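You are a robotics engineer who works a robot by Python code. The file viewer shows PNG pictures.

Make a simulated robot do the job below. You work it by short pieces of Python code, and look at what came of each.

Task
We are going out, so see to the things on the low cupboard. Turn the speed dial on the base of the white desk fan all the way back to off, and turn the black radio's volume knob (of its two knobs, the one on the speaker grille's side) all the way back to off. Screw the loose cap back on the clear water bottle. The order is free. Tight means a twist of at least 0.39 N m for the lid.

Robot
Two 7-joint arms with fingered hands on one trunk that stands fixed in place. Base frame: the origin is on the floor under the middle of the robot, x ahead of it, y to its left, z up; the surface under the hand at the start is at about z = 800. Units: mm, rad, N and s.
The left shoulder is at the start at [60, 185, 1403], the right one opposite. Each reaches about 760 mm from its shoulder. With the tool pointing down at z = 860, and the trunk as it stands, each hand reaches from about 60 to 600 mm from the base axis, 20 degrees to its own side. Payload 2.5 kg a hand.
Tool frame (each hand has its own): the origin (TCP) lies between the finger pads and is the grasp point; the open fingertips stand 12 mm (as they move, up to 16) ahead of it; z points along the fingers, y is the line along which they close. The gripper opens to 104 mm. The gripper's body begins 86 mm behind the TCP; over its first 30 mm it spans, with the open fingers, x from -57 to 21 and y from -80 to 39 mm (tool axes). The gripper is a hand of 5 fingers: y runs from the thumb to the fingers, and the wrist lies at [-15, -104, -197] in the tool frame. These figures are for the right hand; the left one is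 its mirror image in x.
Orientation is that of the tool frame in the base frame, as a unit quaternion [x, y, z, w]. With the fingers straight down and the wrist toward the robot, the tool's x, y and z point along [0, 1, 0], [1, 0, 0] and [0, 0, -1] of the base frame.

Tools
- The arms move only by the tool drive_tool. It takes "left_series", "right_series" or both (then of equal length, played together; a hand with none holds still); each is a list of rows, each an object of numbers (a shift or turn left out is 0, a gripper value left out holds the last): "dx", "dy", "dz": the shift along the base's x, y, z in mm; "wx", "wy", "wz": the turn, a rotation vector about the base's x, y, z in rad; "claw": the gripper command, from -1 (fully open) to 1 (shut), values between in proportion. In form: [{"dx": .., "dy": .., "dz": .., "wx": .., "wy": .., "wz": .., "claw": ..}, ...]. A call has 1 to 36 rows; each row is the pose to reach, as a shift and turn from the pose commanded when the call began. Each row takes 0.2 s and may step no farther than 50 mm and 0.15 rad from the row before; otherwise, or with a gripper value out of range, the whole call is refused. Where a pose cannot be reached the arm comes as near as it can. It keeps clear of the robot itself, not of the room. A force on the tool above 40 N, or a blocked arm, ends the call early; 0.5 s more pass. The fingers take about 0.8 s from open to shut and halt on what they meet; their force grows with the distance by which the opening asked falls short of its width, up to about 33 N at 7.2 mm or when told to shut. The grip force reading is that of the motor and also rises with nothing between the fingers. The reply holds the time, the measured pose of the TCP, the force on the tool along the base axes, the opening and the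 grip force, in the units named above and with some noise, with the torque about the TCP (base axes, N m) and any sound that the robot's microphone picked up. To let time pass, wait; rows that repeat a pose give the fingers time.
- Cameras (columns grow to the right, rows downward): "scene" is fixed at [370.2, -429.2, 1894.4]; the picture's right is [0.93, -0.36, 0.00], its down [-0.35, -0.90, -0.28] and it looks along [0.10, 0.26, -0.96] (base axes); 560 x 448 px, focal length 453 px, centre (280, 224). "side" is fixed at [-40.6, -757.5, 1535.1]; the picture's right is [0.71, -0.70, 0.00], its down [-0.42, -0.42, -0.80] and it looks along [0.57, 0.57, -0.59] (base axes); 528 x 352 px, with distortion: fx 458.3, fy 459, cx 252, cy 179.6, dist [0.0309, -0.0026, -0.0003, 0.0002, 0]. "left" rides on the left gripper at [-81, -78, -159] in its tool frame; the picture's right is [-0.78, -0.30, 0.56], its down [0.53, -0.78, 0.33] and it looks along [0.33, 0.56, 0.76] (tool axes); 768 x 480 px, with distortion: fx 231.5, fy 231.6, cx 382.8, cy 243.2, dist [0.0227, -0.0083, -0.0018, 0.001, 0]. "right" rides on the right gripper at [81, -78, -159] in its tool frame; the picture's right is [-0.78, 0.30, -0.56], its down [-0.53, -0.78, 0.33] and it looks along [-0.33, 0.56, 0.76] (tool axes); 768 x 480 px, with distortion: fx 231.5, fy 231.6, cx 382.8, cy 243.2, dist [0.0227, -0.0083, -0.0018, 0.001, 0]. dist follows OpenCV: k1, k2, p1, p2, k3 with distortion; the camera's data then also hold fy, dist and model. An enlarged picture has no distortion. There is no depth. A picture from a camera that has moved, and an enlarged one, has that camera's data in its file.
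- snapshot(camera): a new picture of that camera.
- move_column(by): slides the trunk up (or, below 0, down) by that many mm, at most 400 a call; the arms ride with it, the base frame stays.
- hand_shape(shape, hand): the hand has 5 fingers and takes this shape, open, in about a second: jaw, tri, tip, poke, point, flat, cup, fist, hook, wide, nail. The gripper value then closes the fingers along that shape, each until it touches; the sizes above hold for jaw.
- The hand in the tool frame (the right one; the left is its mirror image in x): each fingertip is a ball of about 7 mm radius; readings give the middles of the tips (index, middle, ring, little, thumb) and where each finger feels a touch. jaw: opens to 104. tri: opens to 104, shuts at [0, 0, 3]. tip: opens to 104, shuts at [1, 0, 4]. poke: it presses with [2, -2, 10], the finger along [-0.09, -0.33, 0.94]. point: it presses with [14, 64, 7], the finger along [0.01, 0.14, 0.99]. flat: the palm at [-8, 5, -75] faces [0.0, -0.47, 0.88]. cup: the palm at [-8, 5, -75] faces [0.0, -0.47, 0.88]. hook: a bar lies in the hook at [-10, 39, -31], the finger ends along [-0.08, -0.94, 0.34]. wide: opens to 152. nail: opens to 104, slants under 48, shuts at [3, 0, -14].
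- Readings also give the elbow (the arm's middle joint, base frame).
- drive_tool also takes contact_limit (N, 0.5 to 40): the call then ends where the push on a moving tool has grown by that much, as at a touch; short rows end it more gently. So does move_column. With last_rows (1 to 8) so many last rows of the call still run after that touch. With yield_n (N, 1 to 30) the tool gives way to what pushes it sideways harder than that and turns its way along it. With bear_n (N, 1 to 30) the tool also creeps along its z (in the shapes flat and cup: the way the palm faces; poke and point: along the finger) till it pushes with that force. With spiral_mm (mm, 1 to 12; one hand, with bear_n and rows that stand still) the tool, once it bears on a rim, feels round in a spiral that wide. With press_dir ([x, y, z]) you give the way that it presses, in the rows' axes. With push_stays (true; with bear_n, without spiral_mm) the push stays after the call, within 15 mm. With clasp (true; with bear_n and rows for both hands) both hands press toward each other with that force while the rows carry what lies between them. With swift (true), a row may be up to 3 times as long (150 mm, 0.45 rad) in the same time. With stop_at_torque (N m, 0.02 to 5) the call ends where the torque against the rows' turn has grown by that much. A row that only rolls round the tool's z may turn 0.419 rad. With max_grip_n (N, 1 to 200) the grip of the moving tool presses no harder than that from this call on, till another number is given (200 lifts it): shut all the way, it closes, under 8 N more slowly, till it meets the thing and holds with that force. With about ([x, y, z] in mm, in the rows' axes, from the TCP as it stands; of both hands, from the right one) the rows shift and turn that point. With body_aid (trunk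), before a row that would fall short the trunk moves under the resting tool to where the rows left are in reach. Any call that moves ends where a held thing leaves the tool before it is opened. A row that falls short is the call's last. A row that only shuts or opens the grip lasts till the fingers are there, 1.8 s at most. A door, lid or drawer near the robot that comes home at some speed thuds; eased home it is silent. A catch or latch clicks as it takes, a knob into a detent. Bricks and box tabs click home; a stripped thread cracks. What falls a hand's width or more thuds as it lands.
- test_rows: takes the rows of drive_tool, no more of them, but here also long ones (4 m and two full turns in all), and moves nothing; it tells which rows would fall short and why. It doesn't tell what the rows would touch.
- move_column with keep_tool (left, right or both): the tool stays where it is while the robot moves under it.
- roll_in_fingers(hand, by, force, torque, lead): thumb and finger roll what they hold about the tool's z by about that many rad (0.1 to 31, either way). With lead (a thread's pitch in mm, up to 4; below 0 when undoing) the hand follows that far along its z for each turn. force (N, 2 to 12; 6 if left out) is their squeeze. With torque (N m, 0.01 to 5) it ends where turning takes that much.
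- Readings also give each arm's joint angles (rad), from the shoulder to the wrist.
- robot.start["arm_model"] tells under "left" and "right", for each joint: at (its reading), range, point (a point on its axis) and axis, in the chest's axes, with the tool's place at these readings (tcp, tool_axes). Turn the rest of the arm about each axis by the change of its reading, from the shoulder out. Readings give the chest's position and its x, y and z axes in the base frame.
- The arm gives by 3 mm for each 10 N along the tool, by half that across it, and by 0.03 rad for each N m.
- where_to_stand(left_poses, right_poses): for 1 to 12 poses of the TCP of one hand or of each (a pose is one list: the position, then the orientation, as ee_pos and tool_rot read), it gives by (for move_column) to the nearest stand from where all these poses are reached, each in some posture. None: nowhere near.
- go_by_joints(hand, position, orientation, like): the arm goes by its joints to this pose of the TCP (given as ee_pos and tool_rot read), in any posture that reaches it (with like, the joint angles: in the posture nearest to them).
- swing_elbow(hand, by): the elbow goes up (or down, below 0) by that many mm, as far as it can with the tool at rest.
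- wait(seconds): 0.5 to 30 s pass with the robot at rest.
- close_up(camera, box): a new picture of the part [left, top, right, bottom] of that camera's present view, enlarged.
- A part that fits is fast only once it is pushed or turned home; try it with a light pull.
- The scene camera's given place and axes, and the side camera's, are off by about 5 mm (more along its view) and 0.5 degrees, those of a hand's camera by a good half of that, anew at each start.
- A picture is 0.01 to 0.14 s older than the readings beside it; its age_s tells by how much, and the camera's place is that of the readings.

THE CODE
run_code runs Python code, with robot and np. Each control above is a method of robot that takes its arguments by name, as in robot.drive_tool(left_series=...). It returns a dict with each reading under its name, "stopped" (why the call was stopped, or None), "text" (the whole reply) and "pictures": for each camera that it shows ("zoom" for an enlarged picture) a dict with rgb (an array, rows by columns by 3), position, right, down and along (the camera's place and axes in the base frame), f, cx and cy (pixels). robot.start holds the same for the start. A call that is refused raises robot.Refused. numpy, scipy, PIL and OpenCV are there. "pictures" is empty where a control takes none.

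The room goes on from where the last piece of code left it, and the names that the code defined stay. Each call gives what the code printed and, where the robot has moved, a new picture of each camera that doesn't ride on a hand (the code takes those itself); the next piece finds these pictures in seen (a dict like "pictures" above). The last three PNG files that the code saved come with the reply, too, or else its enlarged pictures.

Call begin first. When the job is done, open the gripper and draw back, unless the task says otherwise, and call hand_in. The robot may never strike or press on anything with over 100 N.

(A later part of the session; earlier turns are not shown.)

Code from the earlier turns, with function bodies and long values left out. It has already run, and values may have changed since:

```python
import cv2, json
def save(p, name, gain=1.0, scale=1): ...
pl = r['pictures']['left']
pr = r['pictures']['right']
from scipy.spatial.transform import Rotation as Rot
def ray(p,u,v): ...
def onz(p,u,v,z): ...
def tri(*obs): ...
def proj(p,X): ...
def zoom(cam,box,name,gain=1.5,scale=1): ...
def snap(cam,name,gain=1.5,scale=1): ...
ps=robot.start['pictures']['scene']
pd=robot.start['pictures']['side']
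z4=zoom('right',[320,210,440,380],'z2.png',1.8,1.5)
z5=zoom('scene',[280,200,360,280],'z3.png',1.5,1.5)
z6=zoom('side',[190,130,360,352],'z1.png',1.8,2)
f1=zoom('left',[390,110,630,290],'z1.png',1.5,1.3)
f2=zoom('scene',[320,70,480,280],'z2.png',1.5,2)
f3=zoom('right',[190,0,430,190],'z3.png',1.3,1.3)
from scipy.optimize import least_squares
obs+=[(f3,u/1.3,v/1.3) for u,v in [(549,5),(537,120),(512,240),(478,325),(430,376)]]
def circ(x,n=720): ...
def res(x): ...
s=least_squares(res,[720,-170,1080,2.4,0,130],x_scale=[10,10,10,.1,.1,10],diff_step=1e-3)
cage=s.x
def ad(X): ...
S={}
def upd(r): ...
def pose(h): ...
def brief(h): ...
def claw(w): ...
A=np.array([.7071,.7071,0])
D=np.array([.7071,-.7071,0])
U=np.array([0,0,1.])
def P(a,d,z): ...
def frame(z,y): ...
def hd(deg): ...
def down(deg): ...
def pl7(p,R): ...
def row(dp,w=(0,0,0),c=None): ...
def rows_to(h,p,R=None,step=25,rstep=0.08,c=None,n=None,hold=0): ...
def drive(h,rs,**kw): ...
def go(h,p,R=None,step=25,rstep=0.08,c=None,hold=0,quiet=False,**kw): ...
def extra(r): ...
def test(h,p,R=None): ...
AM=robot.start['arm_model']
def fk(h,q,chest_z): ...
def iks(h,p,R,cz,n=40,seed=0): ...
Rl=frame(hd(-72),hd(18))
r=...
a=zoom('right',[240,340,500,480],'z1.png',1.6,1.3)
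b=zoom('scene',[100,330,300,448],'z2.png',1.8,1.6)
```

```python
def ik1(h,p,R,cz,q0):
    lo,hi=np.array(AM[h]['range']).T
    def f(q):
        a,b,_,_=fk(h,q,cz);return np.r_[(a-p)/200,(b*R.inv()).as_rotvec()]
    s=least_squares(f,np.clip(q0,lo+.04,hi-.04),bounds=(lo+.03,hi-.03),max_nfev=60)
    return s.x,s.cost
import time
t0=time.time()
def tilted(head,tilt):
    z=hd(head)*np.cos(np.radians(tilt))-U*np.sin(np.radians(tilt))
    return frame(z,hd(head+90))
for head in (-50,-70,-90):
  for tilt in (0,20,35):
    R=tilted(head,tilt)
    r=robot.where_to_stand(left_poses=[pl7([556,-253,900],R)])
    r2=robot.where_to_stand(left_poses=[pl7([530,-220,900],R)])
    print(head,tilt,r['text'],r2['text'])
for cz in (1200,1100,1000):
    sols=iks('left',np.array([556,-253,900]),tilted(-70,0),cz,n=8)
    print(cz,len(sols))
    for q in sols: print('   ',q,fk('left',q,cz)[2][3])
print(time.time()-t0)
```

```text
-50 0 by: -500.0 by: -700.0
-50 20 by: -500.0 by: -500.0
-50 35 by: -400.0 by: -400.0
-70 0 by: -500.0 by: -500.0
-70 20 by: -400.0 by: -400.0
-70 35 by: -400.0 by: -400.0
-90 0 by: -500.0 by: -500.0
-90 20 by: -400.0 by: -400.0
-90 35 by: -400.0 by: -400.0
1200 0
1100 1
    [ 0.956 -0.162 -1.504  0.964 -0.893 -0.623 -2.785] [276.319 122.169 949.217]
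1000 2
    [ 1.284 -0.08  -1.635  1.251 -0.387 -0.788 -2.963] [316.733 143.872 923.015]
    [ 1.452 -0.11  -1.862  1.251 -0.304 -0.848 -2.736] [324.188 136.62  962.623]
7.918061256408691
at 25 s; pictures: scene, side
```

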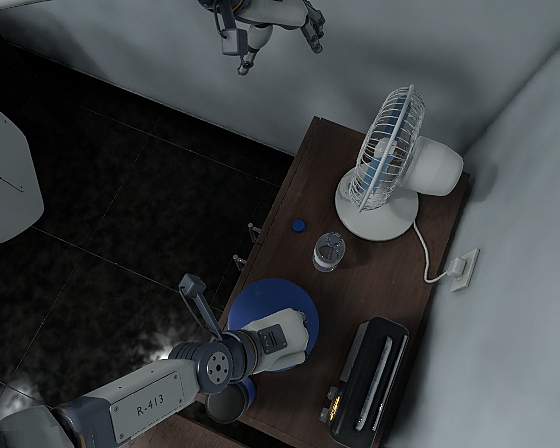

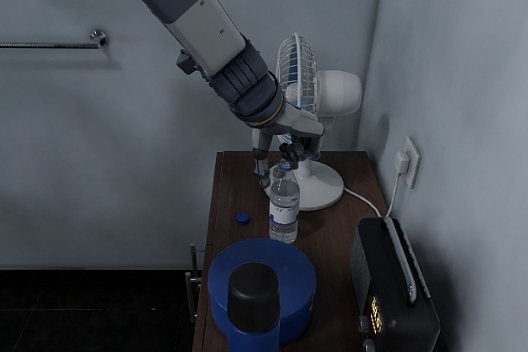

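```python
def rod(ax,t):
    K=np.array([[0,-ax[2],ax[1]],[ax[2],0,-ax[0]],[-ax[1],ax[0],0]]);return np.eye(3)+np.sin(t)*K+(1-np.cos(t))*K@K
MM={h:dict(pt=np.array(AM[h]['point']),ax=np.array(AM[h]['axis'])/np.linalg.norm(AM[h]['axis'],axis=1)[:,None],at=np.array(AM[h]['at']),tcp=np.array(AM[h]['tcp']),R=Rot.from_matrix(np.array(AM[h]['tool_axes']).T).as_matrix(),rg=np.array(AM[h]['range'])) for h in('left','right')}
def fkf(h,q,cz):
    m=MM[h];Rm=np.eye(3);t=np.array([0.5,0.3,cz]);pts=np.zeros((7,3));axs=np.zeros((7,3))
    for i in range(7):
        pts[i]=Rm@m['pt'][i]+t;axs[i]=Rm@m['ax'][i]
        Ri=rod(m['ax'][i],q[i]-m['at'][i]);t=t+Rm@(m['pt'][i]-Ri@m['pt'][i]);Rm=Rm@Ri
    return Rm@m['tcp']+t,Rm@m['R'],pts,axs
def ikf(h,p,R,cz,q0,it=40,mg=0.03):
    Rm=R.as_matrix();q=np.array(q0,float);lo,hi=MM[h]['rg'].T
    for k in range(it):
        a,b,pts,axs=fkf(h,q,cz)
        e=np.r_[(p-a)/300,cv2.Rodrigues(Rm@b.T)[0].ravel()]
        if np.linalg.norm(e)<1e-3: return q,True
        J=np.vstack([np.cross(axs,a-pts).T/300,axs.T])
        for _ in range(3):
            dq=J.T@np.linalg.solve(J@J.T+1e-3*np.eye(6),e)
            bad=((q<=lo+mg+1e-6)&(dq<0))|((q>=hi-mg-1e-6)&(dq>0))
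            if not bad.any(): break
            J[:,bad]=0
        dq*=min(1,0.5/max(1e-9,np.abs(dq).max()));q=np.clip(q+dq,lo+mg,hi-mg)
    return q,False
def iks(h,p,R,cz,n=30,seed=0):
    rng=np.random.default_rng(seed);lo,hi=MM[h]['rg'].T;out=[]
    for k in range(n):
        q,ok=ikf(h,np.array(p,float),R,cz,lo+(hi-lo)*rng.uniform(.1,.9,7))
        if ok: out.append(q)
    return out
def margin(h,q): lo,hi=MM[h]['rg'].T; return float(np.min(np.minimum(q-lo,hi-q)))
t0=time.time()
for head,tilt in ((-70,0),(-70,15),(-55,15)):
  for cz in (1150,1100,1050,1000):
    sols=iks('left',[556,-253,905],tilted(head,tilt),cz,n=30)
    sols.sort(key=lambda q:-margin('left',q))
    print(head,tilt,cz,len(sols))
    for q in sols[:3]: print('   ',q,fkf('left',q,cz)[2][3],round(margin('left',q),2))
print(time.time()-t0)
```

```text
-70 0 1150 14
    [ 0.935 -0.247 -1.645  0.727  2.063  0.636  0.681] [266.356  99.985 996.237] 0.15
    [ 0.999 -0.257 -1.797  0.727 -0.956 -0.691 -2.406] [ 273.51    97.999 1007.51 ] 0.14
    [ 1.024 -0.263 -1.859  0.727 -0.906 -0.713 -2.381] [ 276.053   96.63  1012.259] 0.14
-70 0 1100 12
    [ 1.002 -0.154 -1.567  0.984  2.312  0.656  0.375] [282.721 124.209 957.929] 0.25
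    [ 1.133 -0.168 -1.795  0.984 -0.698 -0.75  -2.616] [296.754 120.935 984.503] 0.23
    [ 1.174 -0.179 -1.869  0.984 -0.654 -0.777 -2.567] [300.173 118.462 993.287] 0.22
-70 0 1050 12
    [ 1.095 -0.105 -1.535  1.149  2.539  0.704  0.177] [297.704 137.274 928.648] 0.3
    [ 1.283 -0.123 -1.813  1.151 -0.485 -0.806 -2.723] [313.799 132.836 970.092] 0.28
    [ 1.398 -0.163 -1.988  1.15  -0.4   -0.86  -2.57 ] [318.684 123.542 996.848] 0.24
-70 0 1000 13
    [ 1.536 -0.132 -1.957  1.26  -0.249 -0.871 -2.645] [325.281 131.332 983.376] 0.27
    [ 1.471 -0.109 -1.867  1.261 -0.284 -0.853 -2.736] [324.927 137.018 967.668] 0.27
    [ 0.895 -0.163 -1.092  1.26   2.659  0.611 -0.431] [271.914 124.027 842.364] 0.2
-70 15 1150 11
    [ 1.014 -0.166 -1.58   0.969  2.668  0.623 -0.052] [ 283.666  121.131 1010.796] 0.19
    [ 1.245 -0.215 -1.993  0.97  -0.304 -0.716 -2.834] [ 304.068  109.851 1059.006] 0.17
    [ 0.732 -0.235 -1.07   0.97  -0.609 -0.466  2.597] [240.341 105.36  964.08 ] 0.17
-70 15 1100 11
    [ 0.948 -0.139 -1.307  1.135 -0.332 -0.659  2.672] [278.532 128.914 949.728] 0.26
    [ 0.826 -0.183 -1.12   1.136 -0.366 -0.613  2.462] [259.251 118.485 928.732] 0.22
    [ 1.476 -0.212 -2.106  1.135 -0.084 -0.78  -2.789] [ 318.727  111.801 1065.15 ] 0.19
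-70 15 1050 9
    [ 0.974 -0.141 -1.191  1.246 -0.186 -0.747  2.456] [283.652 129.112 907.364] 0.26
    [ 0.929 -0.16  -1.129  1.245 -0.2   -0.737  2.383] [276.884 124.38  899.116] 0.24
    [ 0.828 -0.217 -0.984  1.245 -0.23  -0.711  2.208] [259.607 111.038 882.247] 0.18
-70 15 1000 10
    [ 1.051 -0.151 -1.129  1.31  -0.059 -0.842  2.343] [294.031 126.842 876.125] 0.25
    [ 1.004 -0.175 -1.067  1.31  -0.079 -0.838  2.271] [287.423 121.174 866.984] 0.23
    [ 0.925 -0.223 -0.96   1.311 -0.113 -0.829  2.144] [274.773 109.682 852.798] 0.18
-55 15 1150 13
    [ 0.921 -0.324 -1.5    0.871  2.613  0.918 -0.091] [ 260.146   80.442 1000.184] 0.08
    [ 1.164 -0.358 -1.934  0.871 -0.175 -1.001 -2.958] [ 283.936   73.194 1046.045] 0.04
    [ 0.84  -0.335 -1.354  0.872 -0.645 -0.873  2.964] [248.377  78.052 987.216] 0.04
-55 15 1100 12
    [ 1.005 -0.277 -1.459  1.051  2.753  1.016 -0.233] [276.376  92.513 965.513] 0.11
    [ 0.858 -0.308 -1.246  1.051 -0.551 -0.948  2.748] [255.093  85.534 940.378] 0.09
    [ 0.782 -0.337 -1.131  1.051 -0.637 -0.903  2.664] [241.872  79.025 929.386] 0.06
-55 15 1050 18
    [ 0.999 -0.278 -1.287  1.166  2.779  1.067 -0.447] [277.455  92.82  917.046] 0.08
    [ 0.883 -0.319 -1.136  1.168 -0.478 -1.018  2.564] [259.55  83.54 897.28] 0.08
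    [ 0.874 -0.323 -1.124  1.168 -0.488 -1.013  2.554] [257.965  82.539 895.899] 0.08
-55 15 1000 18
    [ 0.985 -0.326 -1.104  1.235 -0.359 -1.111  2.479] [273.86   82.009 869.203] 0.08
    [ 1.771 -0.326 -2.038  1.234 -2.735  1.091  0.209] [ 307.354   81.887 1040.825] 0.08
    [ 1.776 -0.329 -2.044  1.234 -2.73   1.089  0.214] [ 306.935   81.329 1041.922] 0.07
4.5567755699157715
at 25 s; pictures: none, as the robot has not moved
```

```python
for uv in [(20,48),(150,102),(285,160)]: print('wall foot',ad(onz(ps,*uv,0)),ad(onz(ps,*uv,80)))
print('towel bar end',ad(tri((pd,98,38),(pl,283,400))[0]))
# tin: fit from b (scene zoom) and z4 (right zoom), z6 (side)
bb=robot.close_up(camera='scene',box=[170,270,340,400])['pictures']['zoom']
obs=[(bb,u/1.6,v/1.6) for u,v in [(305,290),(400,108),(540,59),(700,125),(785,285),(750,420)]]
obs+=[(z4,u/1.5,v/1.5) for u,v in [(120,161),(300,235),(381,410),(310,600),(100,712)]]
obs+=[(z6,u/2,v/2) for u,v in [(313,475),(480,346),(659,475),(380,376),(600,380)]]
def res(x):
    return [np.linalg.norm(onz(p,u,v,x[2])[:2]-x[:2])-x[3] for p,u,v in obs]
s=least_squares(res,[383,-360,890,100]);print('tin',s.x,ad(s.x[:3]),s.fun)
obs=[(bb,u/1.6,v/1.6) for u,v in [(188,700),(225,635),(300,612)]]
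print('flask',[ad(onz(b,u/1.6,v/1.6,z)) for z in (1030,1050) for u,v in [(560,512),(473,515),(560,605)]])
print('flask base',[ad(onz(a,u/1.3,v/1.3,800)) for u,v in [(63,350),(110,250),(180,221)]])
print('flask top from right',[ad(onz(a,u/1.3,v/1.3,z)) for z in (1030,1050) for u,v in [(415,550)]])
print('flask top from side',[ad(onz(z6,u/2,v/2,z)) for z in (1030,1050) for u,v in [(460,478)]])
print('flask2 base',[ad(onz(a,u/1.3,v/1.3,z)) for z in (700,750,800) for u,v in [(610,435)]])
```

```text
wall foot [  768.44  -1186.171     0.   ] [  734.227 -1112.208    80.   ]
wall foot [ 761.719 -459.987    0.   ] [ 727.79  -416.691   80.   ]
wall foot [746.559 242.477   0.   ] [713.27  256.108  80.   ]
towel bar end [ 673.567   80.859 1097.35 ]
tin [ 380.989 -358.086  885.456   98.207] [ 16.195 522.6   885.456] [-0.132 -2.022 -2.437 -3.346  2.497  1.769  4.034 -2.365 -2.448 -1.162  0.364  2.913  1.272  0.665 -0.349  0.748]
flask [array([-154.938,  508.055, 1030.   ]), array([-169.913,  476.869, 1030.   ]), array([-185.752,  522.909, 1030.   ]), array([-152.319,  509.378, 1050.   ]), array([-166.947,  478.914, 1050.   ]), array([-182.419,  523.889, 1050.   ])]
flask base [array([-140.331,  466.326,  800.   ]), array([-113.31 ,  491.665,  800.   ]), array([-116.843,  521.447,  800.   ])]
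flask top from right [array([-164.857,  513.241, 1030.   ]), array([-152.892,  507.318, 1050.   ])]
flask top from side [array([-120.508,  506.625, 1030.   ]), array([-138.082,  506.636, 1050.   ])]
flask2 base [array([-393.727,  751.261,  700.   ]), array([-361.193,  724.761,  750.   ]), array([-328.66 ,  698.261,  800.   ])]
at 27 s; pictures: 048_zoom.png
```

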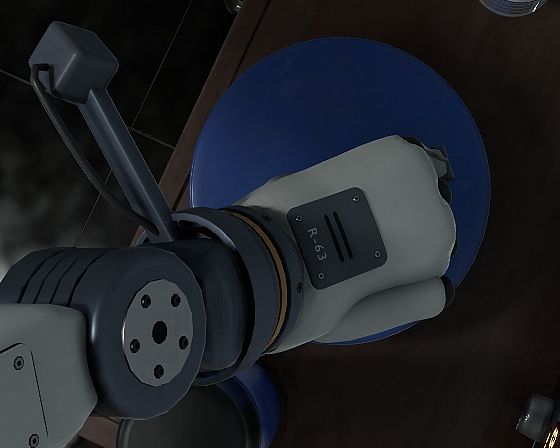

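```python
def ADm(X): X=np.atleast_2d(X); return np.stack([X@A,X@D,X[:,2]],1)
def sd_box(Q,lo,hi):
    c=(np.array(lo)+hi)/2;e=(np.array(hi)-lo)/2;q=np.abs(Q-c)-e
    return np.linalg.norm(np.maximum(q,0),axis=1)+np.minimum(q.max(1),0)
def sd_cyl(Q,a,d,r,z0,z1):
    q=np.stack([np.hypot(Q[:,0]-a,Q[:,1]-d)-r,np.abs(Q[:,2]-(z0+z1)/2)-(z1-z0)/2],1)
    return np.linalg.norm(np.maximum(q,0),axis=1)+np.minimum(q.max(1),0)
def sd_cage(Q):
    rr=np.hypot(Q[:,0]-403,Q[:,2]-1077);q=np.stack([rr-100,np.abs(Q[:,1]-600)-14],1)
    return np.linalg.norm(np.maximum(q,0),axis=1)+np.minimum(q.max(1),0)-36
BOT=[214,572]
def scene_sd(X):
    Q=ADm(X)
    return dict(table=sd_box(Q,[-210,395,0],[570,840,800]),wall=845-Q[:,1],lwall=np.minimum(715-Q[:,0],sd_box(Q,[650,-600,1075],[720,110,1120])),
      tin=sd_cyl(Q,16,523,100,800,887),flask=sd_cyl(Q,-150,508,39,800,1060),radio=sd_box(Q,[-150,705,800],[118,800,950]),rhandle=sd_box(Q,[-110,738,900],[80,762,982]),
      bottle=np.minimum(sd_cyl(Q,*BOT,35,800,965),sd_cyl(Q,*BOT,18,800,1015)),fanbase=sd_cyl(Q,403,635,102,800,832),dialp=sd_cyl(Q,406,568,38,800,845),cage=sd_cage(Q),
      neck=sd_cyl(Q,403,665,30,800,1050),table2=sd_box(Q,[-900,380,0],[-240,840,800]),flask2=sd_cyl(Q,-370,700,50,700,1080))
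def seg(a,b,r,n=6): return [list(np.array(a)+(np.array(b)-np.array(a))*t)+[r] for t in np.linspace(0,1,n)]
def hand_sph(h,shape='tip',w=45):
    s=[];hw=w/2+7
    s+=seg([0,-hw,3],[0,-hw-8,-20],9,3)+seg([0,-hw-8,-20],[0,-52,-60],11,4)+seg([0,-52,-65],[-3,-55,-100],20,3)
    s+=seg([0,hw,3],[5,max(hw+8,35),-20],9,3)+seg([5,max(hw+8,35),-20],[10,30,-85],11,5)
    for x in(-10,-28,-46):
        if shape=='jaw': s+=seg([x,hw,0],[x,max(hw+8,35),-25],9,3)+seg([x,max(hw+8,35),-25],[x,28,-85],11,5)
        else: s+=seg([x,-5,-52],[x,10,-35],10,3)+seg([x,10,-35],[x,32,-42],10,3)+seg([x,32,-42],[x,28,-85],11,4)
    for x in(5,-18,-41): s+=seg([x,22,-92],[x*0.7-5,-40,-120],17,5)
    s+=seg([-15,-55,-132],[-15,-104,-197],42,4)
    s+=[[87,-87,-172,24]]+seg([80,-85,-172],[20,-80,-165],8,4)
    s=np.array(s)
    if h=='left': s[:,0]*=-1
    return s
def clear(h,p,R,shape='tip',w=45,q=None,cz=None,top=4,skip=()):
    s=hand_sph(h,shape,w);X=p+s[:,:3]@R.as_matrix().T;r=s[:,3];lab=[str(np.round(v[:3]).astype(int).tolist()) for v in s]
    if q is not None:
        pts=fkf(h,q,cz)[2]
        e=np.array(seg(pts[1],pts[3],55,6)+seg(pts[3],pts[5],48,7));X=np.vstack([X,e[:,:3]]);r=np.r_[r,e[:,3]];lab+=['upper']*6+['fore']*7
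    out=[]
    for k,v in scene_sd(X).items():
        if k in skip: continue
        v=v-r;i=int(np.argmin(v));out.append((round(float(v[i])),k,lab[i]))
    return sorted(out)[:top]
def now_clear(h,**kw):
    p,R=pose(h);return clear(h,p,R,S[h+'_shape'],S[h+'_grip_width'],np.array(S[h+'_joint angles']),S['chest position'][2],**kw)
print(now_clear('right'),now_clear('left'))
for head,tilt in ((-70,0),(-70,10),(-60,10),(-80,10)):
    print(head,tilt,clear('left',np.array([556,-253,900.]),tilted(head,tilt),'jaw',104))
Rpre=tilted(-70,10)
sols=iks('left',[480,60,1290],Rpre,1403,n=40); sols.sort(key=lambda q:-margin('left',q))
for q in sols: print('   ',q,fkf('left',q,1403)[2][3],round(margin('left',q),2))
```

```text
[(106, 'flask', '[0, -30, 3]'), (207, 'bottle', '[0, 30, 3]'), (221, 'rhandle', '[0, 30, 3]'), (223, 'radio', '[0, 30, 3]')] [(157, 'cage', '[0, 59, 3]'), (265, 'lwall', '[46, 67, -25]'), (320, 'neck', '[0, 59, 3]'), (356, 'bottle', '[0, 59, 3]')]
-70 0 [(15, 'bottle', '[0, -59, 3]'), (25, 'fanbase', '[46, 67, -25]'), (37, 'tin', '[0, -67, -20]'), (42, 'table', '[41, 22, -92]')]
-70 10 [(15, 'bottle', '[0, -59, 3]'), (29, 'fanbase', '[46, 67, -25]'), (38, 'tin', '[0, -67, -20]'), (46, 'table', '[46, 59, 0]')]
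-60 10 [(15, 'bottle', '[0, -59, 3]'), (32, 'tin', '[0, -67, -20]'), (35, 'fanbase', '[46, 67, -25]'), (46, 'table', '[46, 59, 0]')]
-80 10 [(15, 'bottle', '[0, -59, 3]'), (25, 'fanbase', '[46, 67, -25]'), (42, 'tin', '[0, -59, 3]'), (46, 'table', '[46, 59, 0]')]
    [ 0.136  0.277 -0.049  2.22   0.75  -0.917  1.195] [ 115.596  258.291 1148.171] 0.29
    [ 0.684  1.091 -0.957  2.22   0.021 -0.468  2.615] [ 157.393  417.234 1302.412] 0.29
    [ 0.148  0.407 -0.123  2.22   0.728 -0.826  1.325] [ 116.872  289.996 1159.768] 0.29
    [ 0.232  0.712 -0.339  2.22  -2.558  0.626 -1.429] [ 126.958  356.662 1204.207] 0.29
    [ 0.173  0.539 -0.207  2.22  -2.457  0.737 -1.667] [ 120.001  320.324 1176.   ] 0.29
    [ 0.135  0.241 -0.029  2.22  -2.388  0.943 -1.981] [ 115.548  249.109 1145.708] 0.29
    [ 0.148  0.412 -0.126  2.22   0.727 -0.823  1.33 ] [ 116.857  291.144 1160.262] 0.29
    [ 1.717  1.101 -2.142  2.22  -0.557 -0.606 -2.758] [ 197.689  418.519 1412.264] 0.24
    [ 0.176 -0.207  0.217  2.22   0.716 -1.259  0.775] [ 126.28   134.034 1145.423] 0.19
    [ 0.876  1.137 -1.181  2.221 -0.128 -0.474  2.833] [ 165.326  422.597 1325.535] 0.17
    [ 1.459  1.151 -1.845  2.22   2.696  0.546  0.182] [ 186.579  424.09  1383.467] 0.17
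    [ 0.887  1.14  -1.193  2.22  -0.137 -0.474  2.846] [ 165.609  422.872 1326.772] 0.16
    [-1.055  2.253  0.529  2.22  -0.711 -0.787 -2.381] [ 223.886  388.548 1475.778] 0.1
    [ 0.957  1.149 -1.274  2.22  -0.183 -0.48   2.914] [ 168.425  423.843 1334.091] 0.09
    [ 0.395  0.933 -0.592  2.22  -2.802  0.51  -1.003] [ 141.106  395.576 1252.711] 0.06
    [ 0.99   1.153 -1.312  2.22  -0.205 -0.482  2.946] [ 169.603  424.273 1337.523] 0.06
    [ 0.216 -0.349  0.308  2.22   0.678 -1.356  0.654] [ 133.961   98.641 1157.246] 0.05
    [ 0.217 -0.354  0.311  2.22   0.676 -1.36   0.65 ] [ 134.216   97.415 1157.758] 0.05
    [ 0.218 -0.356  0.312  2.22   0.676 -1.361  0.649] [ 134.421   97.037 1157.956] 0.05
    [-1.108  2.203  0.603  2.22   2.451  0.748  0.693] [ 218.745  396.461 1463.588] 0.04
    [ 0.219 -0.357  0.313  2.22   0.675 -1.362  0.647] [ 134.441   96.667 1158.096] 0.04
    [ 0.219 -0.359  0.314  2.22  -2.467  1.363 -2.496] [ 134.584   96.227 1158.299] 0.04
    [ 0.221 -0.363  0.317  2.22  -2.468  1.366 -2.499] [ 134.843   95.207 1158.751] 0.04
    [ 0.222 -0.367  0.319  2.22  -2.469  1.368 -2.502] [ 135.038   94.318 1159.14 ] 0.03
    [ 0.222 -0.368  0.32   2.22  -2.47   1.369 -2.504] [ 135.143   94.017 1159.285] 0.03
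    [ 0.413  0.949 -0.619  2.221 -2.83   0.503 -0.962] [ 142.366  398.091 1256.992] 0.03
    [ 0.416  0.951 -0.622  2.22  -2.831  0.503 -0.958] [ 142.641  398.331 1257.498] 0.03
    [ 1.443  1.153 -1.826  2.22  -0.438 -0.543 -2.972] [ 185.91   424.302 1381.82 ] 0.03
    [ 1.174  1.164 -1.521  2.22   2.832  0.502 -0.039] [ 176.173  425.442 1355.567] 0.03
at 27 s; pictures: none, as the robot has not moved
```

```python
go('left',[440,110,1330])
Rpre=tilted(-70,10)
r=upd(robot.go_by_joints(hand='left',position=[480,100,1320],orientation=[float(v) for v in Rpre.as_quat()],like=[0.55,0.9,-0.8,2.2,0.15,-0.5,2.3]))
brief('left');print(S['left_joint angles'],S['left_elbow']);extra(r)
print(now_clear('left'))
```

```text
left t 30.4 pos [ 440.2  108.5 1331.8] rot [0.707 0.707 0.001 0.001] F [0.0, -0.1, 0.0] M [-0.01, -0.03, -0.01] w 103.8 g 0.0 stopped None
   elbow [275.0, 349.1, 1411.1] q [1.566, 0.716, -1.054, 2.053, 1.164, -1.827, 1.157] chest z 1404.1
   > left joints allow a turn about the tool's z of: [2.618, -2.269]
left t 32.9 pos [ 480.5  100.3 1320.2] rot [ 0.44   0.627 -0.367  0.528] F [-0.5, -0.3, -0.8] M [-0.01, 0.02, -0.01] w 103.8 g 0.0 stopped None
[0.616, 1.229, -0.773, 2.227, 0.3, -0.363, 2.445] [130.7, 433.5, 1329.2]
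[(219, 'lwall', '[46, 67, -25]'), (274, 'cage', '[46, 59, 0]'), (411, 'neck', '[46, 59, 0]'), (438, 'bottle', '[46, 59, 0]')]
at 33 s; pictures: scene, side
```

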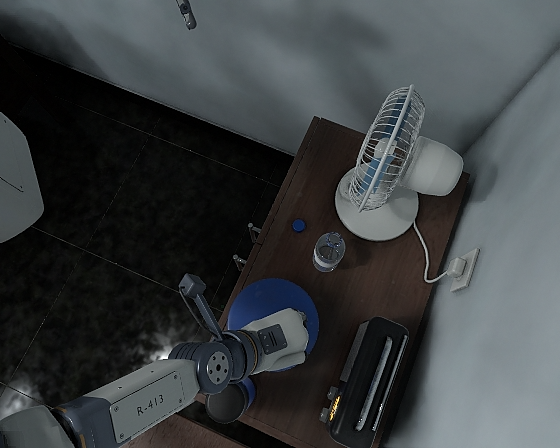

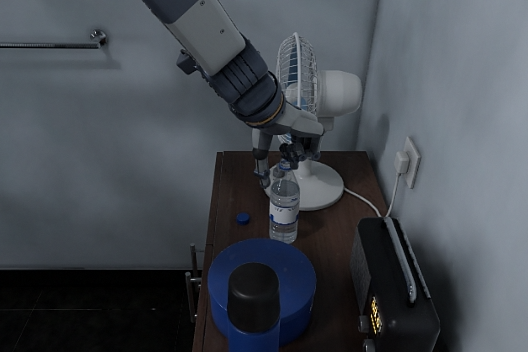

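```python
go('right',[470,-190,1139],down(0))
r=upd(robot.move_column(by=-200,keep_tool='right'));brief('right');brief('left');print(S['right_elbow'],S['chest position']);extra(r)
print(now_clear('right'),now_clear('left'))
r1=snap('right','z1.png');l1=snap('left','z2.png')
```

```text
right t 37.2 pos [ 470.8 -189.6 1141.7] rot [ 0.708  0.706 -0.001  0.001] F [1.1, 0.4, 0.7] M [0.0, 0.05, -0.03] w 47.0 g 0.1 stopped None
   elbow [240.2, -359.5, 1507.4] q [-0.963, 2.407, 0.52, 2.03, 0.852, -0.682, 1.665] chest z 1404.4
   > right joints allow a turn about the tool's z of: [0.698, -0.524]
right t 40.6 pos [ 470.8 -189.8 1142.8] rot [0.707 0.707 0.    0.001] F [0.4, 0.1, -0.5] M [0.02, 0.01, -0.01] w 47.0 g 0.0 stopped None
left t 40.6 pos [ 480.8   98.8 1120.2] rot [ 0.44   0.627 -0.366  0.529] F [0.6, 0.5, 0.3] M [-0.01, 0.0, 0.01] w 103.8 g 0.1 stopped None
[159.0, -353.8, 1391.6] [0.8, 0.0, 1202.5]
[(87, 'cage', '[5, 38, -20]'), (132, 'bottle', '[0, 30, 3]'), (232, 'neck', '[0, 30, 3]'), (256, 'tin', '[0, -30, 3]')] [(179, 'lwall', '[41, 22, -92]'), (243, 'cage', '[0, 59, 3]'), (286, 'table', '[46, 59, 0]'), (330, 'dialp', '[46, 59, 0]')]
at 41 s; pictures: scene, side, z1.png, z2.png
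```

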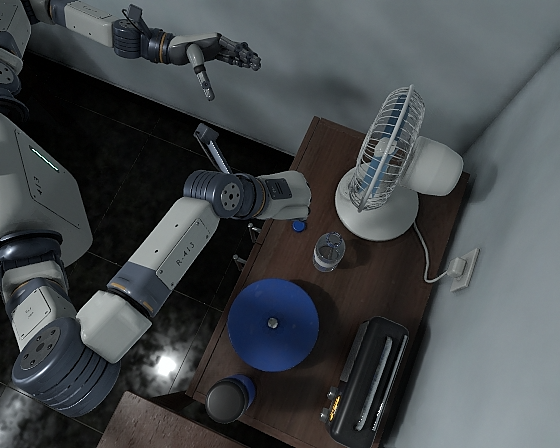

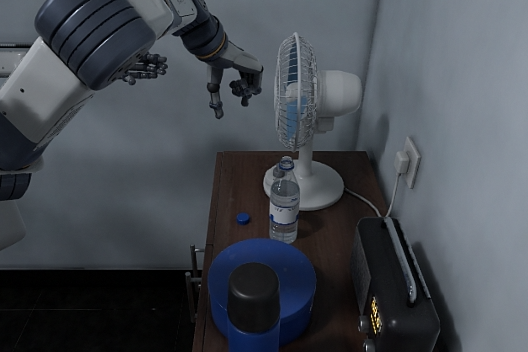

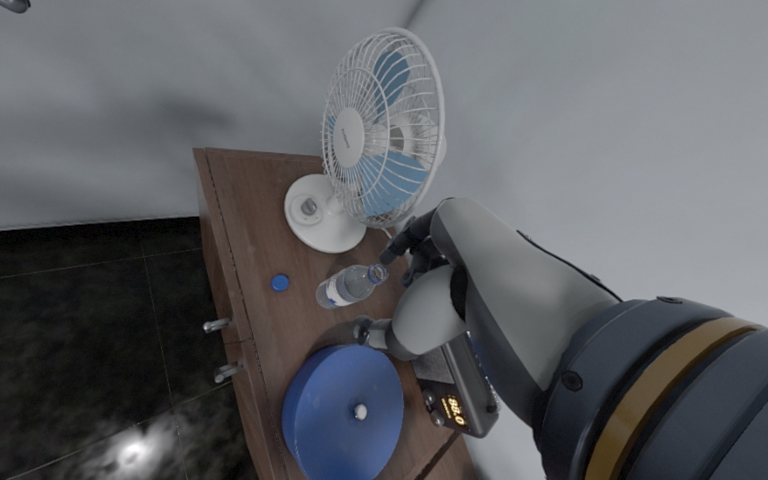

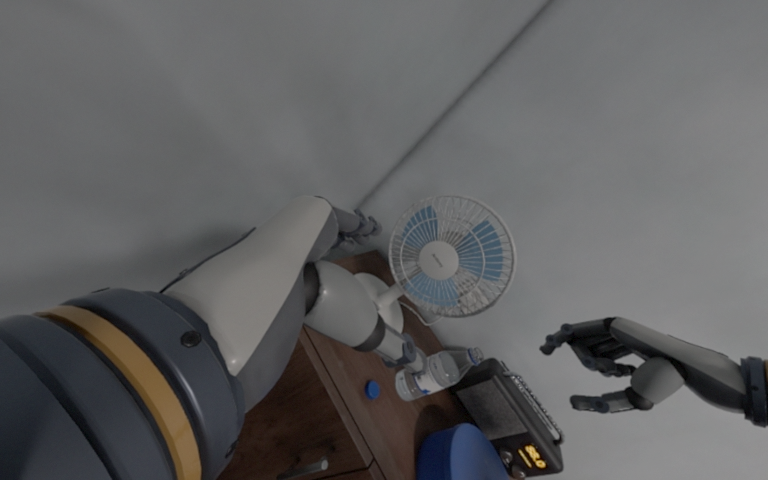

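```python
ra=zoom('right',[390,365,510,440],'z1.png',1.8,1.3)
rb=zoom('right',[265,245,395,320],'z2.png',1.5,1.3)
lb=zoom('left',[470,400,590,480],'z3.png',1.8,1.3)
```

```text
at 44 s; pictures: z1.png, z2.png, z3.png
```

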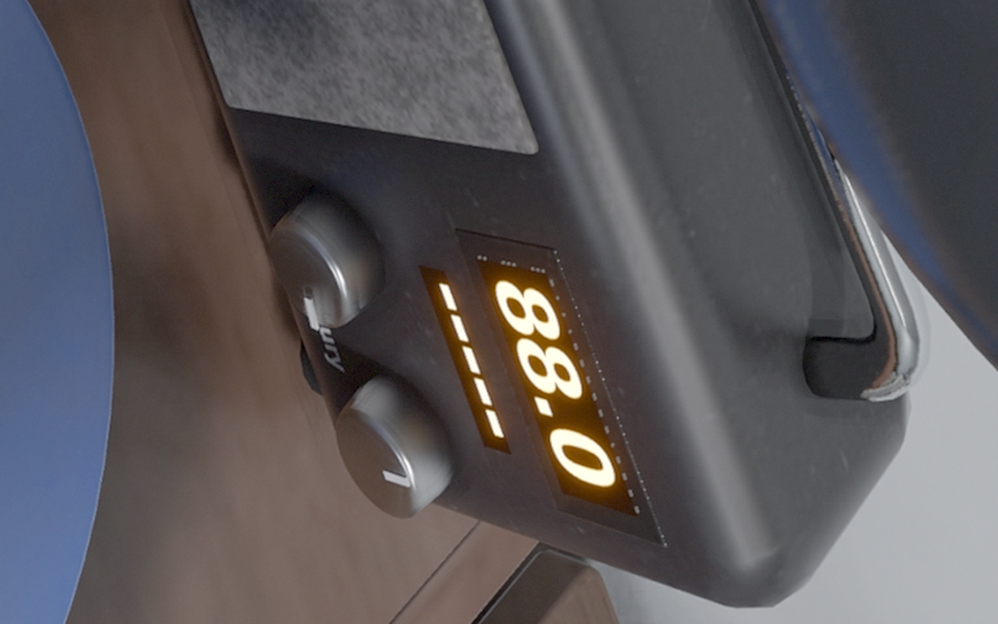

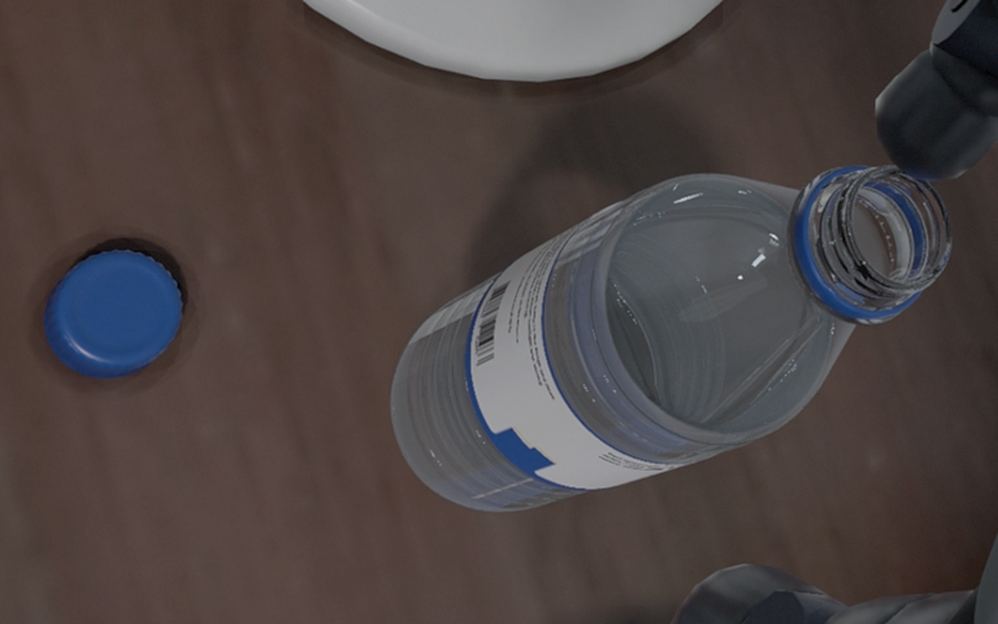

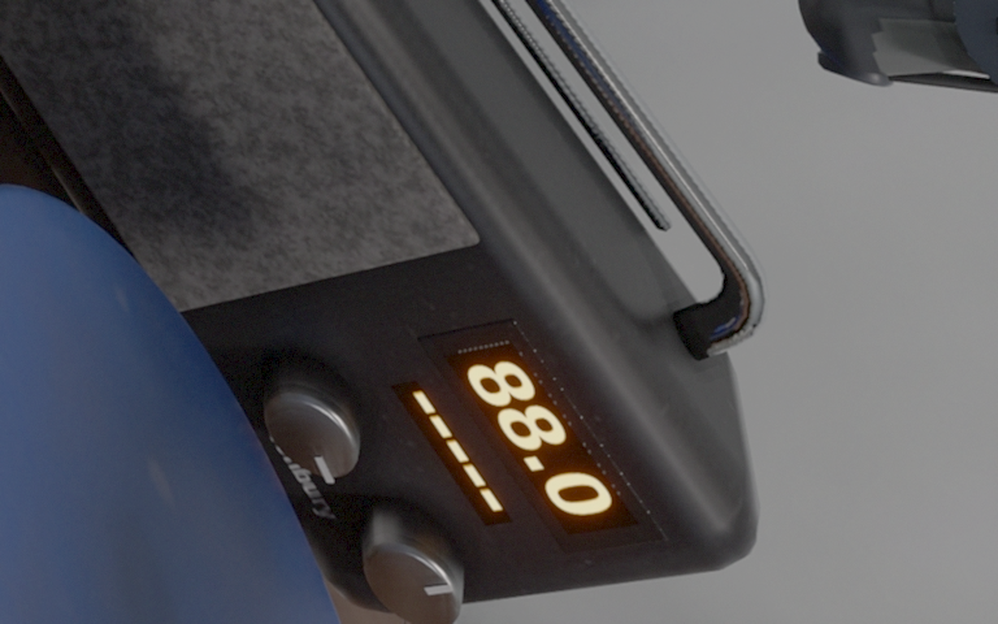

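```python
print('cap',tri((rb,123/1.3,306/1.3),(pr,207,189)), onz(rb,123/1.3,306/1.3,815))
print('mouth',tri((rb,896/1.3,229/1.3),(f3,441/1.3,493/1.3)))
for hdg in (30,15,0,-15,-30,-45,-60,-75):
    p=np.array([526,-155,812.]);R=down(hdg)
    q,ok=ikf('right',p,R,1202,S['right_joint angles'])
    print(hdg,ok,q,clear('right',p,R,'tip',48,q,1202,skip=('table',)))
```

```text
cap (array([ 525.107, -146.883,  823.83 ]), [0.2, 0.2]) [ 527.785 -147.67   815.   ]
mouth (array([ 553.438, -249.145, 1017.34 ]), [0.7, 0.7])
30 False [-1.122  2.536  0.327  1.762 -0.106 -0.137  2.201] [(12, 'bottle', '[-46, -5, -52]'), (49, 'fanbase', '[-46, 32, -42]'), (68, 'tin', '[-15, -55, -132]'), (78, 'cage', '[-41, 22, -92]')]
15 False [-1.122  2.536  0.356  1.814  0.314 -0.303  2.004] [(11, 'bottle', '[-39, 6, -99]'), (58, 'fanbase', '[-46, 32, -42]'), (72, 'tin', '[-15, -55, -132]'), (80, 'dialp', '[5, 39, -20]')]
0 False [-1.122  2.536  0.393  1.856  0.516 -0.468  2.032] [(6, 'bottle', '[-41, 22, -92]'), (57, 'fanbase', '[5, 39, -20]'), (80, 'dialp', '[5, 39, -20]'), (81, 'tin', '[-15, -55, -132]')]
-15 False [-1.122  2.536  0.436  1.885  0.678 -0.621  2.109] [(1, 'bottle', '[-46, 32, -42]'), (56, 'fanbase', '[5, 39, -20]'), (83, 'dialp', '[5, 39, -20]'), (91, 'cage', '[5, 22, -92]')]
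-30 False [-1.122  2.536  0.479  1.898  0.83  -0.756  2.206] [(3, 'bottle', '[-46, 32, -42]'), (59, 'fanbase', '[5, 39, -20]'), (89, 'dialp', '[5, 39, -20]'), (91, 'cage', '[5, 22, -92]')]
-45 False [-1.122  2.536  0.52   1.897  0.981 -0.872  2.315] [(13, 'bottle', '[-46, 32, -42]'), (65, 'fanbase', '[5, 39, -20]'), (90, 'tin', '[-46, 32, -42]'), (92, 'cage', '[5, 22, -92]')]
-60 False [-1.122  2.536  0.557  1.882  1.131 -0.971  2.432] [(21, 'bottle', '[5, 39, -20]'), (72, 'fanbase', '[5, 39, -20]'), (84, 'tin', '[-46, 32, -42]'), (95, 'cage', '[5, 22, -92]')]
-75 False [-1.122  2.536  0.587  1.857  1.283 -1.051  2.558] [(18, 'bottle', '[5, 39, -20]'), (76, 'cage', '[87, -87, -172]'), (82, 'fanbase', '[5, 39, -20]'), (83, 'tin', '[-46, 32, -42]')]
at 44 s; pictures: none, as the robot has not moved
```

```python
def show(h,p,R,cz,shape='tip',w=45,n=25,k=6,skip=()):
    p=np.array(p,float);sols=iks(h,p,R,cz,n=n); sols.sort(key=lambda q:-margin(h,q))
    print(p,cz,len(sols))
    for q in sols[:k]: print('   ',np.round(q,2),np.round(fkf(h,q,cz)[2][3]),round(margin(h,q),2),clear(h,p,R,shape,w,q,cz,top=2,skip=skip))
for cz in (1200,1100):
    show('right',[527,-150,812],down(-55),cz,skip=('table',))
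    show('right',[555,-251,1015],down(0),cz,skip=('bottle',))
    show('right',[555,-251,1015],down(-45),cz,skip=('bottle',))
```

```text
[ 527. -150.  812.] 1200 13
    [ 1.12  0.37 -1.57  1.26  0.6  -1.54  2.  ] [ 294. -263. 1087.] 0.47 [(23, 'bottle', '[-28, 32, -42]'), (69, 'fanbase', '[5, 38, -20]')]
    [ 1.12  0.37 -1.57  1.26 -2.54  1.54 -1.14] [ 294. -263. 1087.] 0.33 [(23, 'bottle', '[-28, 32, -42]'), (69, 'fanbase', '[5, 38, -20]')]
    [ 1.52  0.22 -2.28  1.26  1.13 -1.22  2.27] [ 326. -230. 1173.] 0.29 [(23, 'bottle', '[-28, 32, -42]'), (69, 'fanbase', '[5, 38, -20]')]
    [ 0.5  -0.15 -0.22  1.26 -0.62 -1.53  1.17] [ 205. -141.  976.] 0.25 [(23, 'bottle', '[-28, 32, -42]'), (69, 'fanbase', '[5, 38, -20]')]
    [ 0.5  -0.15 -0.22  1.26 -0.63 -1.53  1.16] [ 205. -139.  976.] 0.25 [(23, 'bottle', '[-28, 32, -42]'), (69, 'fanbase', '[5, 38, -20]')]
    [ 1.57  0.18 -2.39  1.26 -1.92  1.15 -0.84] [ 329. -218. 1185.] 0.18 [(23, 'bottle', '[-28, 32, -42]'), (69, 'fanbase', '[5, 38, -20]')]
[ 555. -251. 1015.] 1200 20
    [ 1.62  0.99 -1.59  1.6   1.19 -1.07  0.71] [ 226. -399. 1207.] 0.92 [(12, 'cage', '[8, 34, -52]'), (96, 'flask', 'upper')]
    [ 1.49  0.98 -1.41  1.6   1.14 -1.14  0.68] [ 227. -398. 1190.] 0.87 [(12, 'cage', '[8, 34, -52]'), (79, 'flask', 'upper')]
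    [ 0.99  0.79 -0.65  1.6   0.84 -1.46  0.46] [ 236. -368. 1105.] 0.55 [(12, 'cage', '[8, 34, -52]'), (20, 'flask', 'upper')]
    [ 1.09  0.86 -0.82  1.6  -2.22  1.38 -2.61] [ 233. -380. 1125.] 0.39 [(12, 'cage', '[8, 34, -52]'), (27, 'flask', 'upper')]
    [ 1.02  0.81 -0.7   1.6  -2.28  1.43 -2.66] [ 235. -372. 1111.] 0.35 [(12, 'cage', '[8, 34, -52]'), (21, 'flask', 'upper')]
    [ 0.95  0.74 -0.57  1.6  -2.35  1.5  -2.71] [ 238. -360. 1094.] 0.29 [(12, 'cage', '[8, 34, -52]'), (21, 'flask', 'upper')]
[ 555. -251. 1015.] 1200 15
    [ 1.87  0.72 -1.97  1.53  1.15 -1.4   1.65] [ 269. -348. 1256.] 0.6 [(32, 'cage', '[9, 32, -69]'), (146, 'radio', '[-46, 32, -42]')]
    [ 2.01  0.65 -2.2   1.53  1.27 -1.28  1.7 ] [ 269. -336. 1285.] 0.37 [(32, 'cage', '[9, 32, -69]'), (146, 'radio', '[-46, 32, -42]')]
    [ 0.87 -0.17  0.2   1.53 -0.68 -1.76  0.37] [ 277. -142. 1043.] 0.23 [(32, 'cage', '[9, 32, -69]'), (146, 'radio', '[-46, 32, -42]')]
    [ 1.25  0.68 -1.05  1.53 -2.5   1.78 -1.79] [ 273. -342. 1141.] 0.23 [(32, 'cage', '[9, 32, -69]'), (63, 'flask', 'upper')]
    [ 0.85 -0.05  0.07  1.53  2.61  1.83 -2.67] [ 277. -172. 1038.] 0.18 [(32, 'cage', '[9, 32, -69]'), (134, 'tin', 'upper')]
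    [ 0.85 -0.04  0.06  1.53  2.62  1.84 -2.66] [ 277. -174. 1038.] 0.17 [(32, 'cage', '[9, 32, -69]'), (133, 'tin', 'upper')]
[ 527. -150.  812.] 1100 12
    [ 1.4   0.45 -1.65  1.47  0.85 -1.69  2.02] [ 308. -284. 1055.] 0.32 [(23, 'bottle', '[-28, 32, -42]'), (69, 'fanbase', '[5, 38, -20]')]
    [ 1.13  0.42 -1.25  1.47 -2.61  1.85 -1.33] [ 293. -277.  996.] 0.16 [(23, 'bottle', '[-28, 32, -42]'), (56, 'tin', 'upper')]
    [ 0.64 -0.06 -0.34  1.47  2.66  1.87 -2.06] [ 237. -161.  896.] 0.14 [(23, 'bottle', '[-28, 32, -42]'), (69, 'fanbase', '[5, 38, -20]')]
    [ 1.08  0.4  -1.18  1.47 -2.67  1.87 -1.37] [ 290. -274.  987.] 0.14 [(23, 'bottle', '[-28, 32, -42]'), (48, 'tin', 'upper')]
    [ 0.65 -0.03 -0.38  1.47  2.7   1.88 -2.02] [ 239. -169.  898.] 0.13 [(23, 'bottle', '[-28, 32, -42]'), (69, 'fanbase', '[5, 38, -20]')]
    [ 0.59 -0.28 -0.09  1.47 -0.78 -1.73  0.89] [ 222. -108.  897.] 0.12 [(23, 'bottle', '[-28, 32, -42]'), (69, 'fanbase', '[5, 38, -20]')]
[ 555. -251. 1015.] 1100 19
    [ 1.8   0.93 -1.5   1.51  1.34 -1.3   0.6 ] [ 232. -390. 1142.] 0.71 [(12, 'cage', '[8, 34, -52]'), (36, 'flask', 'upper')]
    [ 1.53  0.89 -1.1   1.51  1.17 -1.46  0.54] [ 245. -383. 1103.] 0.55 [(6, 'flask', 'upper'), (12, 'cage', '[8, 34, -52]')]
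    [ 1.91  0.93 -1.66  1.51 -1.74  1.23 -2.53] [ 228. -390. 1158.] 0.47 [(12, 'cage', '[8, 34, -52]'), (51, 'flask', 'upper')]
    [ 1.42  0.84 -0.91  1.51 -2.07  1.55 -2.64] [ 252. -375. 1082.] 0.36 [(1, 'flask', 'upper'), (12, 'cage', '[8, 34, -52]')]
    [ 1.2   0.65 -0.48  1.51 -2.35  1.75 -2.8 ] [ 273. -340. 1036.] 0.21 [(12, 'cage', '[8, 34, -52]'), (33, 'flask', 'upper')]
    [-0.75  2.38  0.71  1.51  1.8  -0.86  0.6 ] [ 210. -362. 1239.] 0.19 [(12, 'cage', '[8, 34, -52]'), (133, 'neck', '[5, 38, -20]')]
[ 555. -251. 1015.] 1100 17
    [ 2.15  0.65 -2.07  1.44 -1.75  1.46 -1.64] [ 254. -334. 1216.] 0.5 [(32, 'cage', '[9, 32, -69]'), (127, 'flask', 'upper')]
    [ 2.18  0.63 -2.12  1.44  1.42 -1.43  1.51] [ 253. -331. 1222.] 0.45 [(32, 'cage', '[9, 32, -69]'), (133, 'flask', 'upper')]
    [ 2.2   0.63 -2.15  1.44  1.44 -1.41  1.51] [ 252. -329. 1225.] 0.42 [(32, 'cage', '[9, 32, -69]'), (137, 'flask', 'upper')]
    [ 1.59  0.67 -1.18  1.44 -2.29  1.87 -1.84] [ 283. -339. 1112.] 0.14 [(32, 'cage', '[9, 32, -69]'), (50, 'flask', 'upper')]
    [ 1.19 -0.28  0.36  1.44 -0.92 -1.83  0.19] [ 310. -117. 1019.] 0.12 [(32, 'cage', '[9, 32, -69]'), (146, 'radio', '[-46, 32, -42]')]
    [ 1.19 -0.29  0.38  1.44 -0.93 -1.82  0.18] [ 309. -114. 1021.] 0.11 [(32, 'cage', '[9, 32, -69]'), (146, 'radio', '[-46, 32, -42]')]
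at 44 s; pictures: none, as the robot has not moved
```

```python
print(S['right_joint angles'])
r=upd(robot.swing_elbow(hand='right',by=-130));brief('right');print(S['right_joint angles'],S['right_elbow'],S['chest position']);extra(r)
print(now_clear('right'))
test('right',[490,-150,1060],down(-55))
```

```text
[-0.403, 2.426, 0.571, 1.925, 1.782, -0.864, 0.932]
right t 47.7 pos [ 470.7 -189.6 1141.1] rot [ 0.708  0.706 -0.001  0.   ] F [0.3, 0.9, 0.4] M [0.01, 0.0, 0.0] w 47.0 g 0.1 stopped None
[-1.124, 2.145, 1.539, 1.925, 1.398, -1.422, 0.944] [206.9, -401.2, 1269.4] [0.8, -0.1, 1202.3]
[(86, 'cage', '[5, 38, -20]'), (131, 'bottle', '[0, 30, 3]'), (161, 'flask', 'upper'), (232, 'neck', '[0, 30, 3]')]
right hand would fall short: row 11, 12 (row 11: joint 1, 2 at its end (1 is at the shoulder); short by 5.0 mm and 0.035 rad; another posture of the arm reaches the last pose; with body_aid the robot looks for a place from which the rows are in reach)
right fingertips at the last pose, as now bent (base frame): [[508.0, -176.0, 1056.0], [480.0, -152.0, 1107.0], [465.0, -159.0, 1115.0], [456.0, -164.0, 1122.0], [471.0, -124.0, 1057.0]]
at 48 s; pictures: scene, side
```

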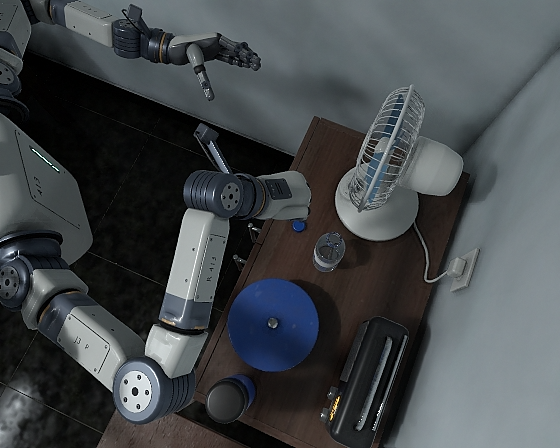

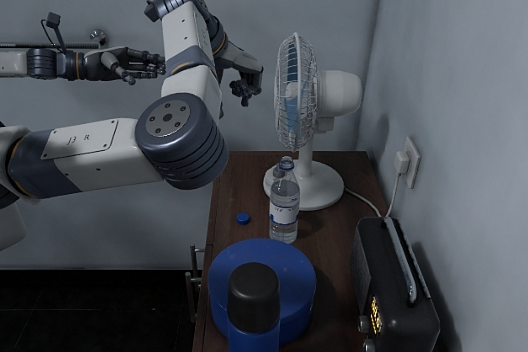

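```python
go('right',[420,-170,1200],down(-20))
q0=np.array(S['right_joint angles']);cz=S['chest position'][2]
pt=np.array([420,-170,1200.]);Rt=down(-30)
q1,ok=ikf('right',pt,Rt,cz,[2.2,0.9,-1.9,2.0,1.5,-1.4,1.3]);print(q1,ok)
for t in np.linspace(0,1,9):
    q=q0+(q1-q0)*t;p,Rm,pts,_=fkf('right',q,cz);print(np.round(p),np.round(pts[3]),clear('right',p,Rot.from_matrix(Rm),'tip',47,q,cz,top=2))
```

```text
right t 51.2 pos [ 418.7 -171.3 1199.3] rot [ 0.818  0.575  0.003 -0.001] F [0.1, 0.2, 0.4] M [0.03, -0.01, -0.01] w 47.0 g 0.0 stopped None
   elbow [194.0, -376.7, 1341.9] q [-0.754, 2.29, 1.374, 1.988, 1.583, -1.656, 1.401] chest z 1202.1
   > right joints allow a turn about the tool's z of: [0.698, -2.618]
[ 2.421  0.767 -1.826  1.95   1.604 -1.72   1.578] True
[ 419. -171. 1200.] [ 195. -375. 1340.] [(157, 'cage', '[5, 38, -20]'), (205, 'bottle', '[0, 30, 3]')]
[ 407. -278. 1224.] [ 124. -409. 1339.] [(206, 'cage', '[0, 30, 3]'), (227, 'bottle', '[0, 30, 3]')]
[ 381. -347. 1214.] [  73. -436. 1303.] [(186, 'flask', '[-46, 10, -35]'), (254, 'bottle', '[0, 30, 3]')]
[ 372. -362. 1182.] [  60. -451. 1250.] [(139, 'flask', '[-46, 10, -35]'), (241, 'bottle', '[0, 30, 3]')]
[ 386. -328. 1154.] [  85. -454. 1206.] [(125, 'flask', '[-46, 32, -42]'), (194, 'bottle', '[0, 30, 3]')]
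[ 407. -263. 1148.] [ 135. -445. 1193.] [(100, 'flask', 'upper'), (153, 'bottle', '[0, 30, 3]')]
[ 417. -198. 1158.] [ 186. -424. 1220.] [(110, 'flask', 'upper'), (142, 'cage', '[5, 38, -20]')]
[ 418. -161. 1174.] [ 214. -394. 1280.] [(144, 'cage', '[5, 38, -20]'), (169, 'flask', 'upper')]
[ 420. -170. 1200.] [ 201. -358. 1355.] [(157, 'cage', '[5, 38, -20]'), (204, 'bottle', '[0, 30, 3]')]
at 51 s; pictures: scene, side
```

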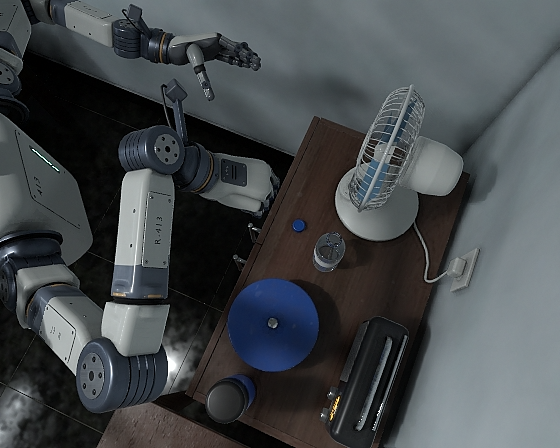

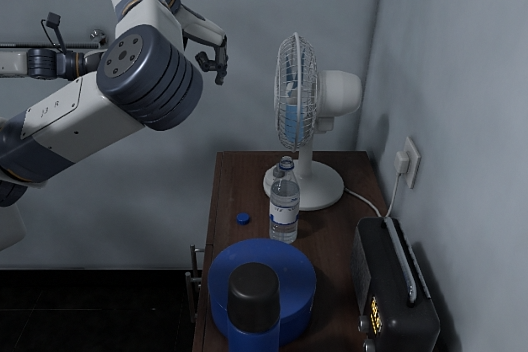

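```python
r=upd(robot.go_by_joints(hand='right',position=[420,-170,1200],orientation=[float(v) for v in Rt.as_quat()],like=[float(v) for v in q1]))
brief('right');print(S['right_joint angles'],S['right_elbow']);extra(r)
test('right',[470,-150,1060],down(-55))
```

```text
right t 59.5 pos [ 420.1 -170.4 1199.7] rot [ 0.866  0.5   -0.001 -0.001] F [0.3, 0.2, -0.1] M [0.0, 0.01, 0.01] w 47.0 g 0.0 stopped None
[2.353, 0.777, -1.742, 1.946, 1.573, -1.77, 1.576] [208.2, -359.8, 1341.5]
every row is in reach
right fingertips at the last pose, as now bent (base frame): [[488.0, -175.0, 1056.0], [460.0, -151.0, 1107.0], [445.0, -158.0, 1115.0], [436.0, -164.0, 1122.0], [452.0, -123.0, 1057.0]]
at 60 s; pictures: scene, side
```

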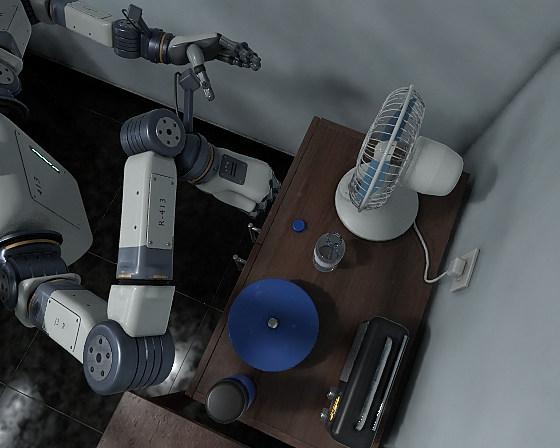

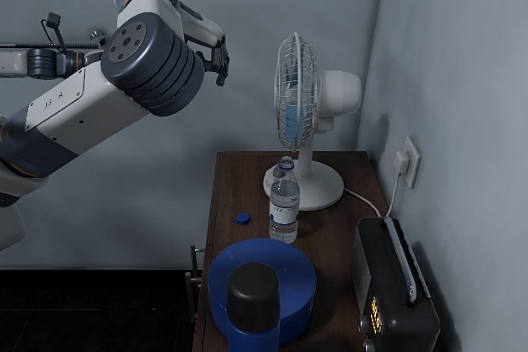

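```python
go('left',[470,150,1120])
go('right',[490,-135,1060],down(-55))
print(now_clear('right'))
def zoomat(cam,X,half,name,gain=1.5,scale=1):
    p=robot.snapshot(camera=cam)['pictures'][cam];u,v=proj(p,X)[0];H,W=p['rgb'].shape[:2]
    hw=half;hh=half*H/W
    u=np.clip(u,hw,W-hw);v=np.clip(v,hh,H-hh)
    return zoom(cam,[u-hw,v-hh,u+hw,v+hh],name,gain,scale)
m1=zoomat('right',[555,-251,1015],64,'z1.png')
c1=zoomat('right',[527,-150,815],64,'z2.png')
s1=snap('right','z3.png')
```

```text
left t 62.6 pos [ 470.9  150.1 1121. ] rot [ 0.439  0.627 -0.367  0.528] F [1.1, 0.0, 0.4] M [-0.01, -0.01, 0.01] w 103.8 g 0.1 stopped None
   elbow [91.8, 451.3, 1165.3] q [0.387, 1.438, -0.585, 2.197, 0.178, -0.143, 2.655] chest z 1202.5
   > left joints allow a turn about the tool's z of: [6.283, 0.0]
right t 64.5 pos [ 489.8 -133.2 1060.7] rot [ 0.953  0.302  0.001 -0.002] F [-0.3, 0.1, 0.5] M [0.05, -0.02, -0.03] w 47.0 g 0.1 stopped None
   elbow [294.2, -280.8, 1306.3] q [2.016, 0.426, -1.955, 1.679, 1.407, -1.689, 2.119] chest z 1203.7
   > right joints allow a turn about the tool's z of: [1.396, -3.491]
[(72, 'cage', '[5, 38, -20]'), (89, 'bottle', '[0, 30, 3]'), (202, 'neck', '[5, 38, -20]'), (210, 'tin', '[0, 30, 3]')]
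at 65 s; pictures: scene, side, z1.png, z2.png, z3.png
```

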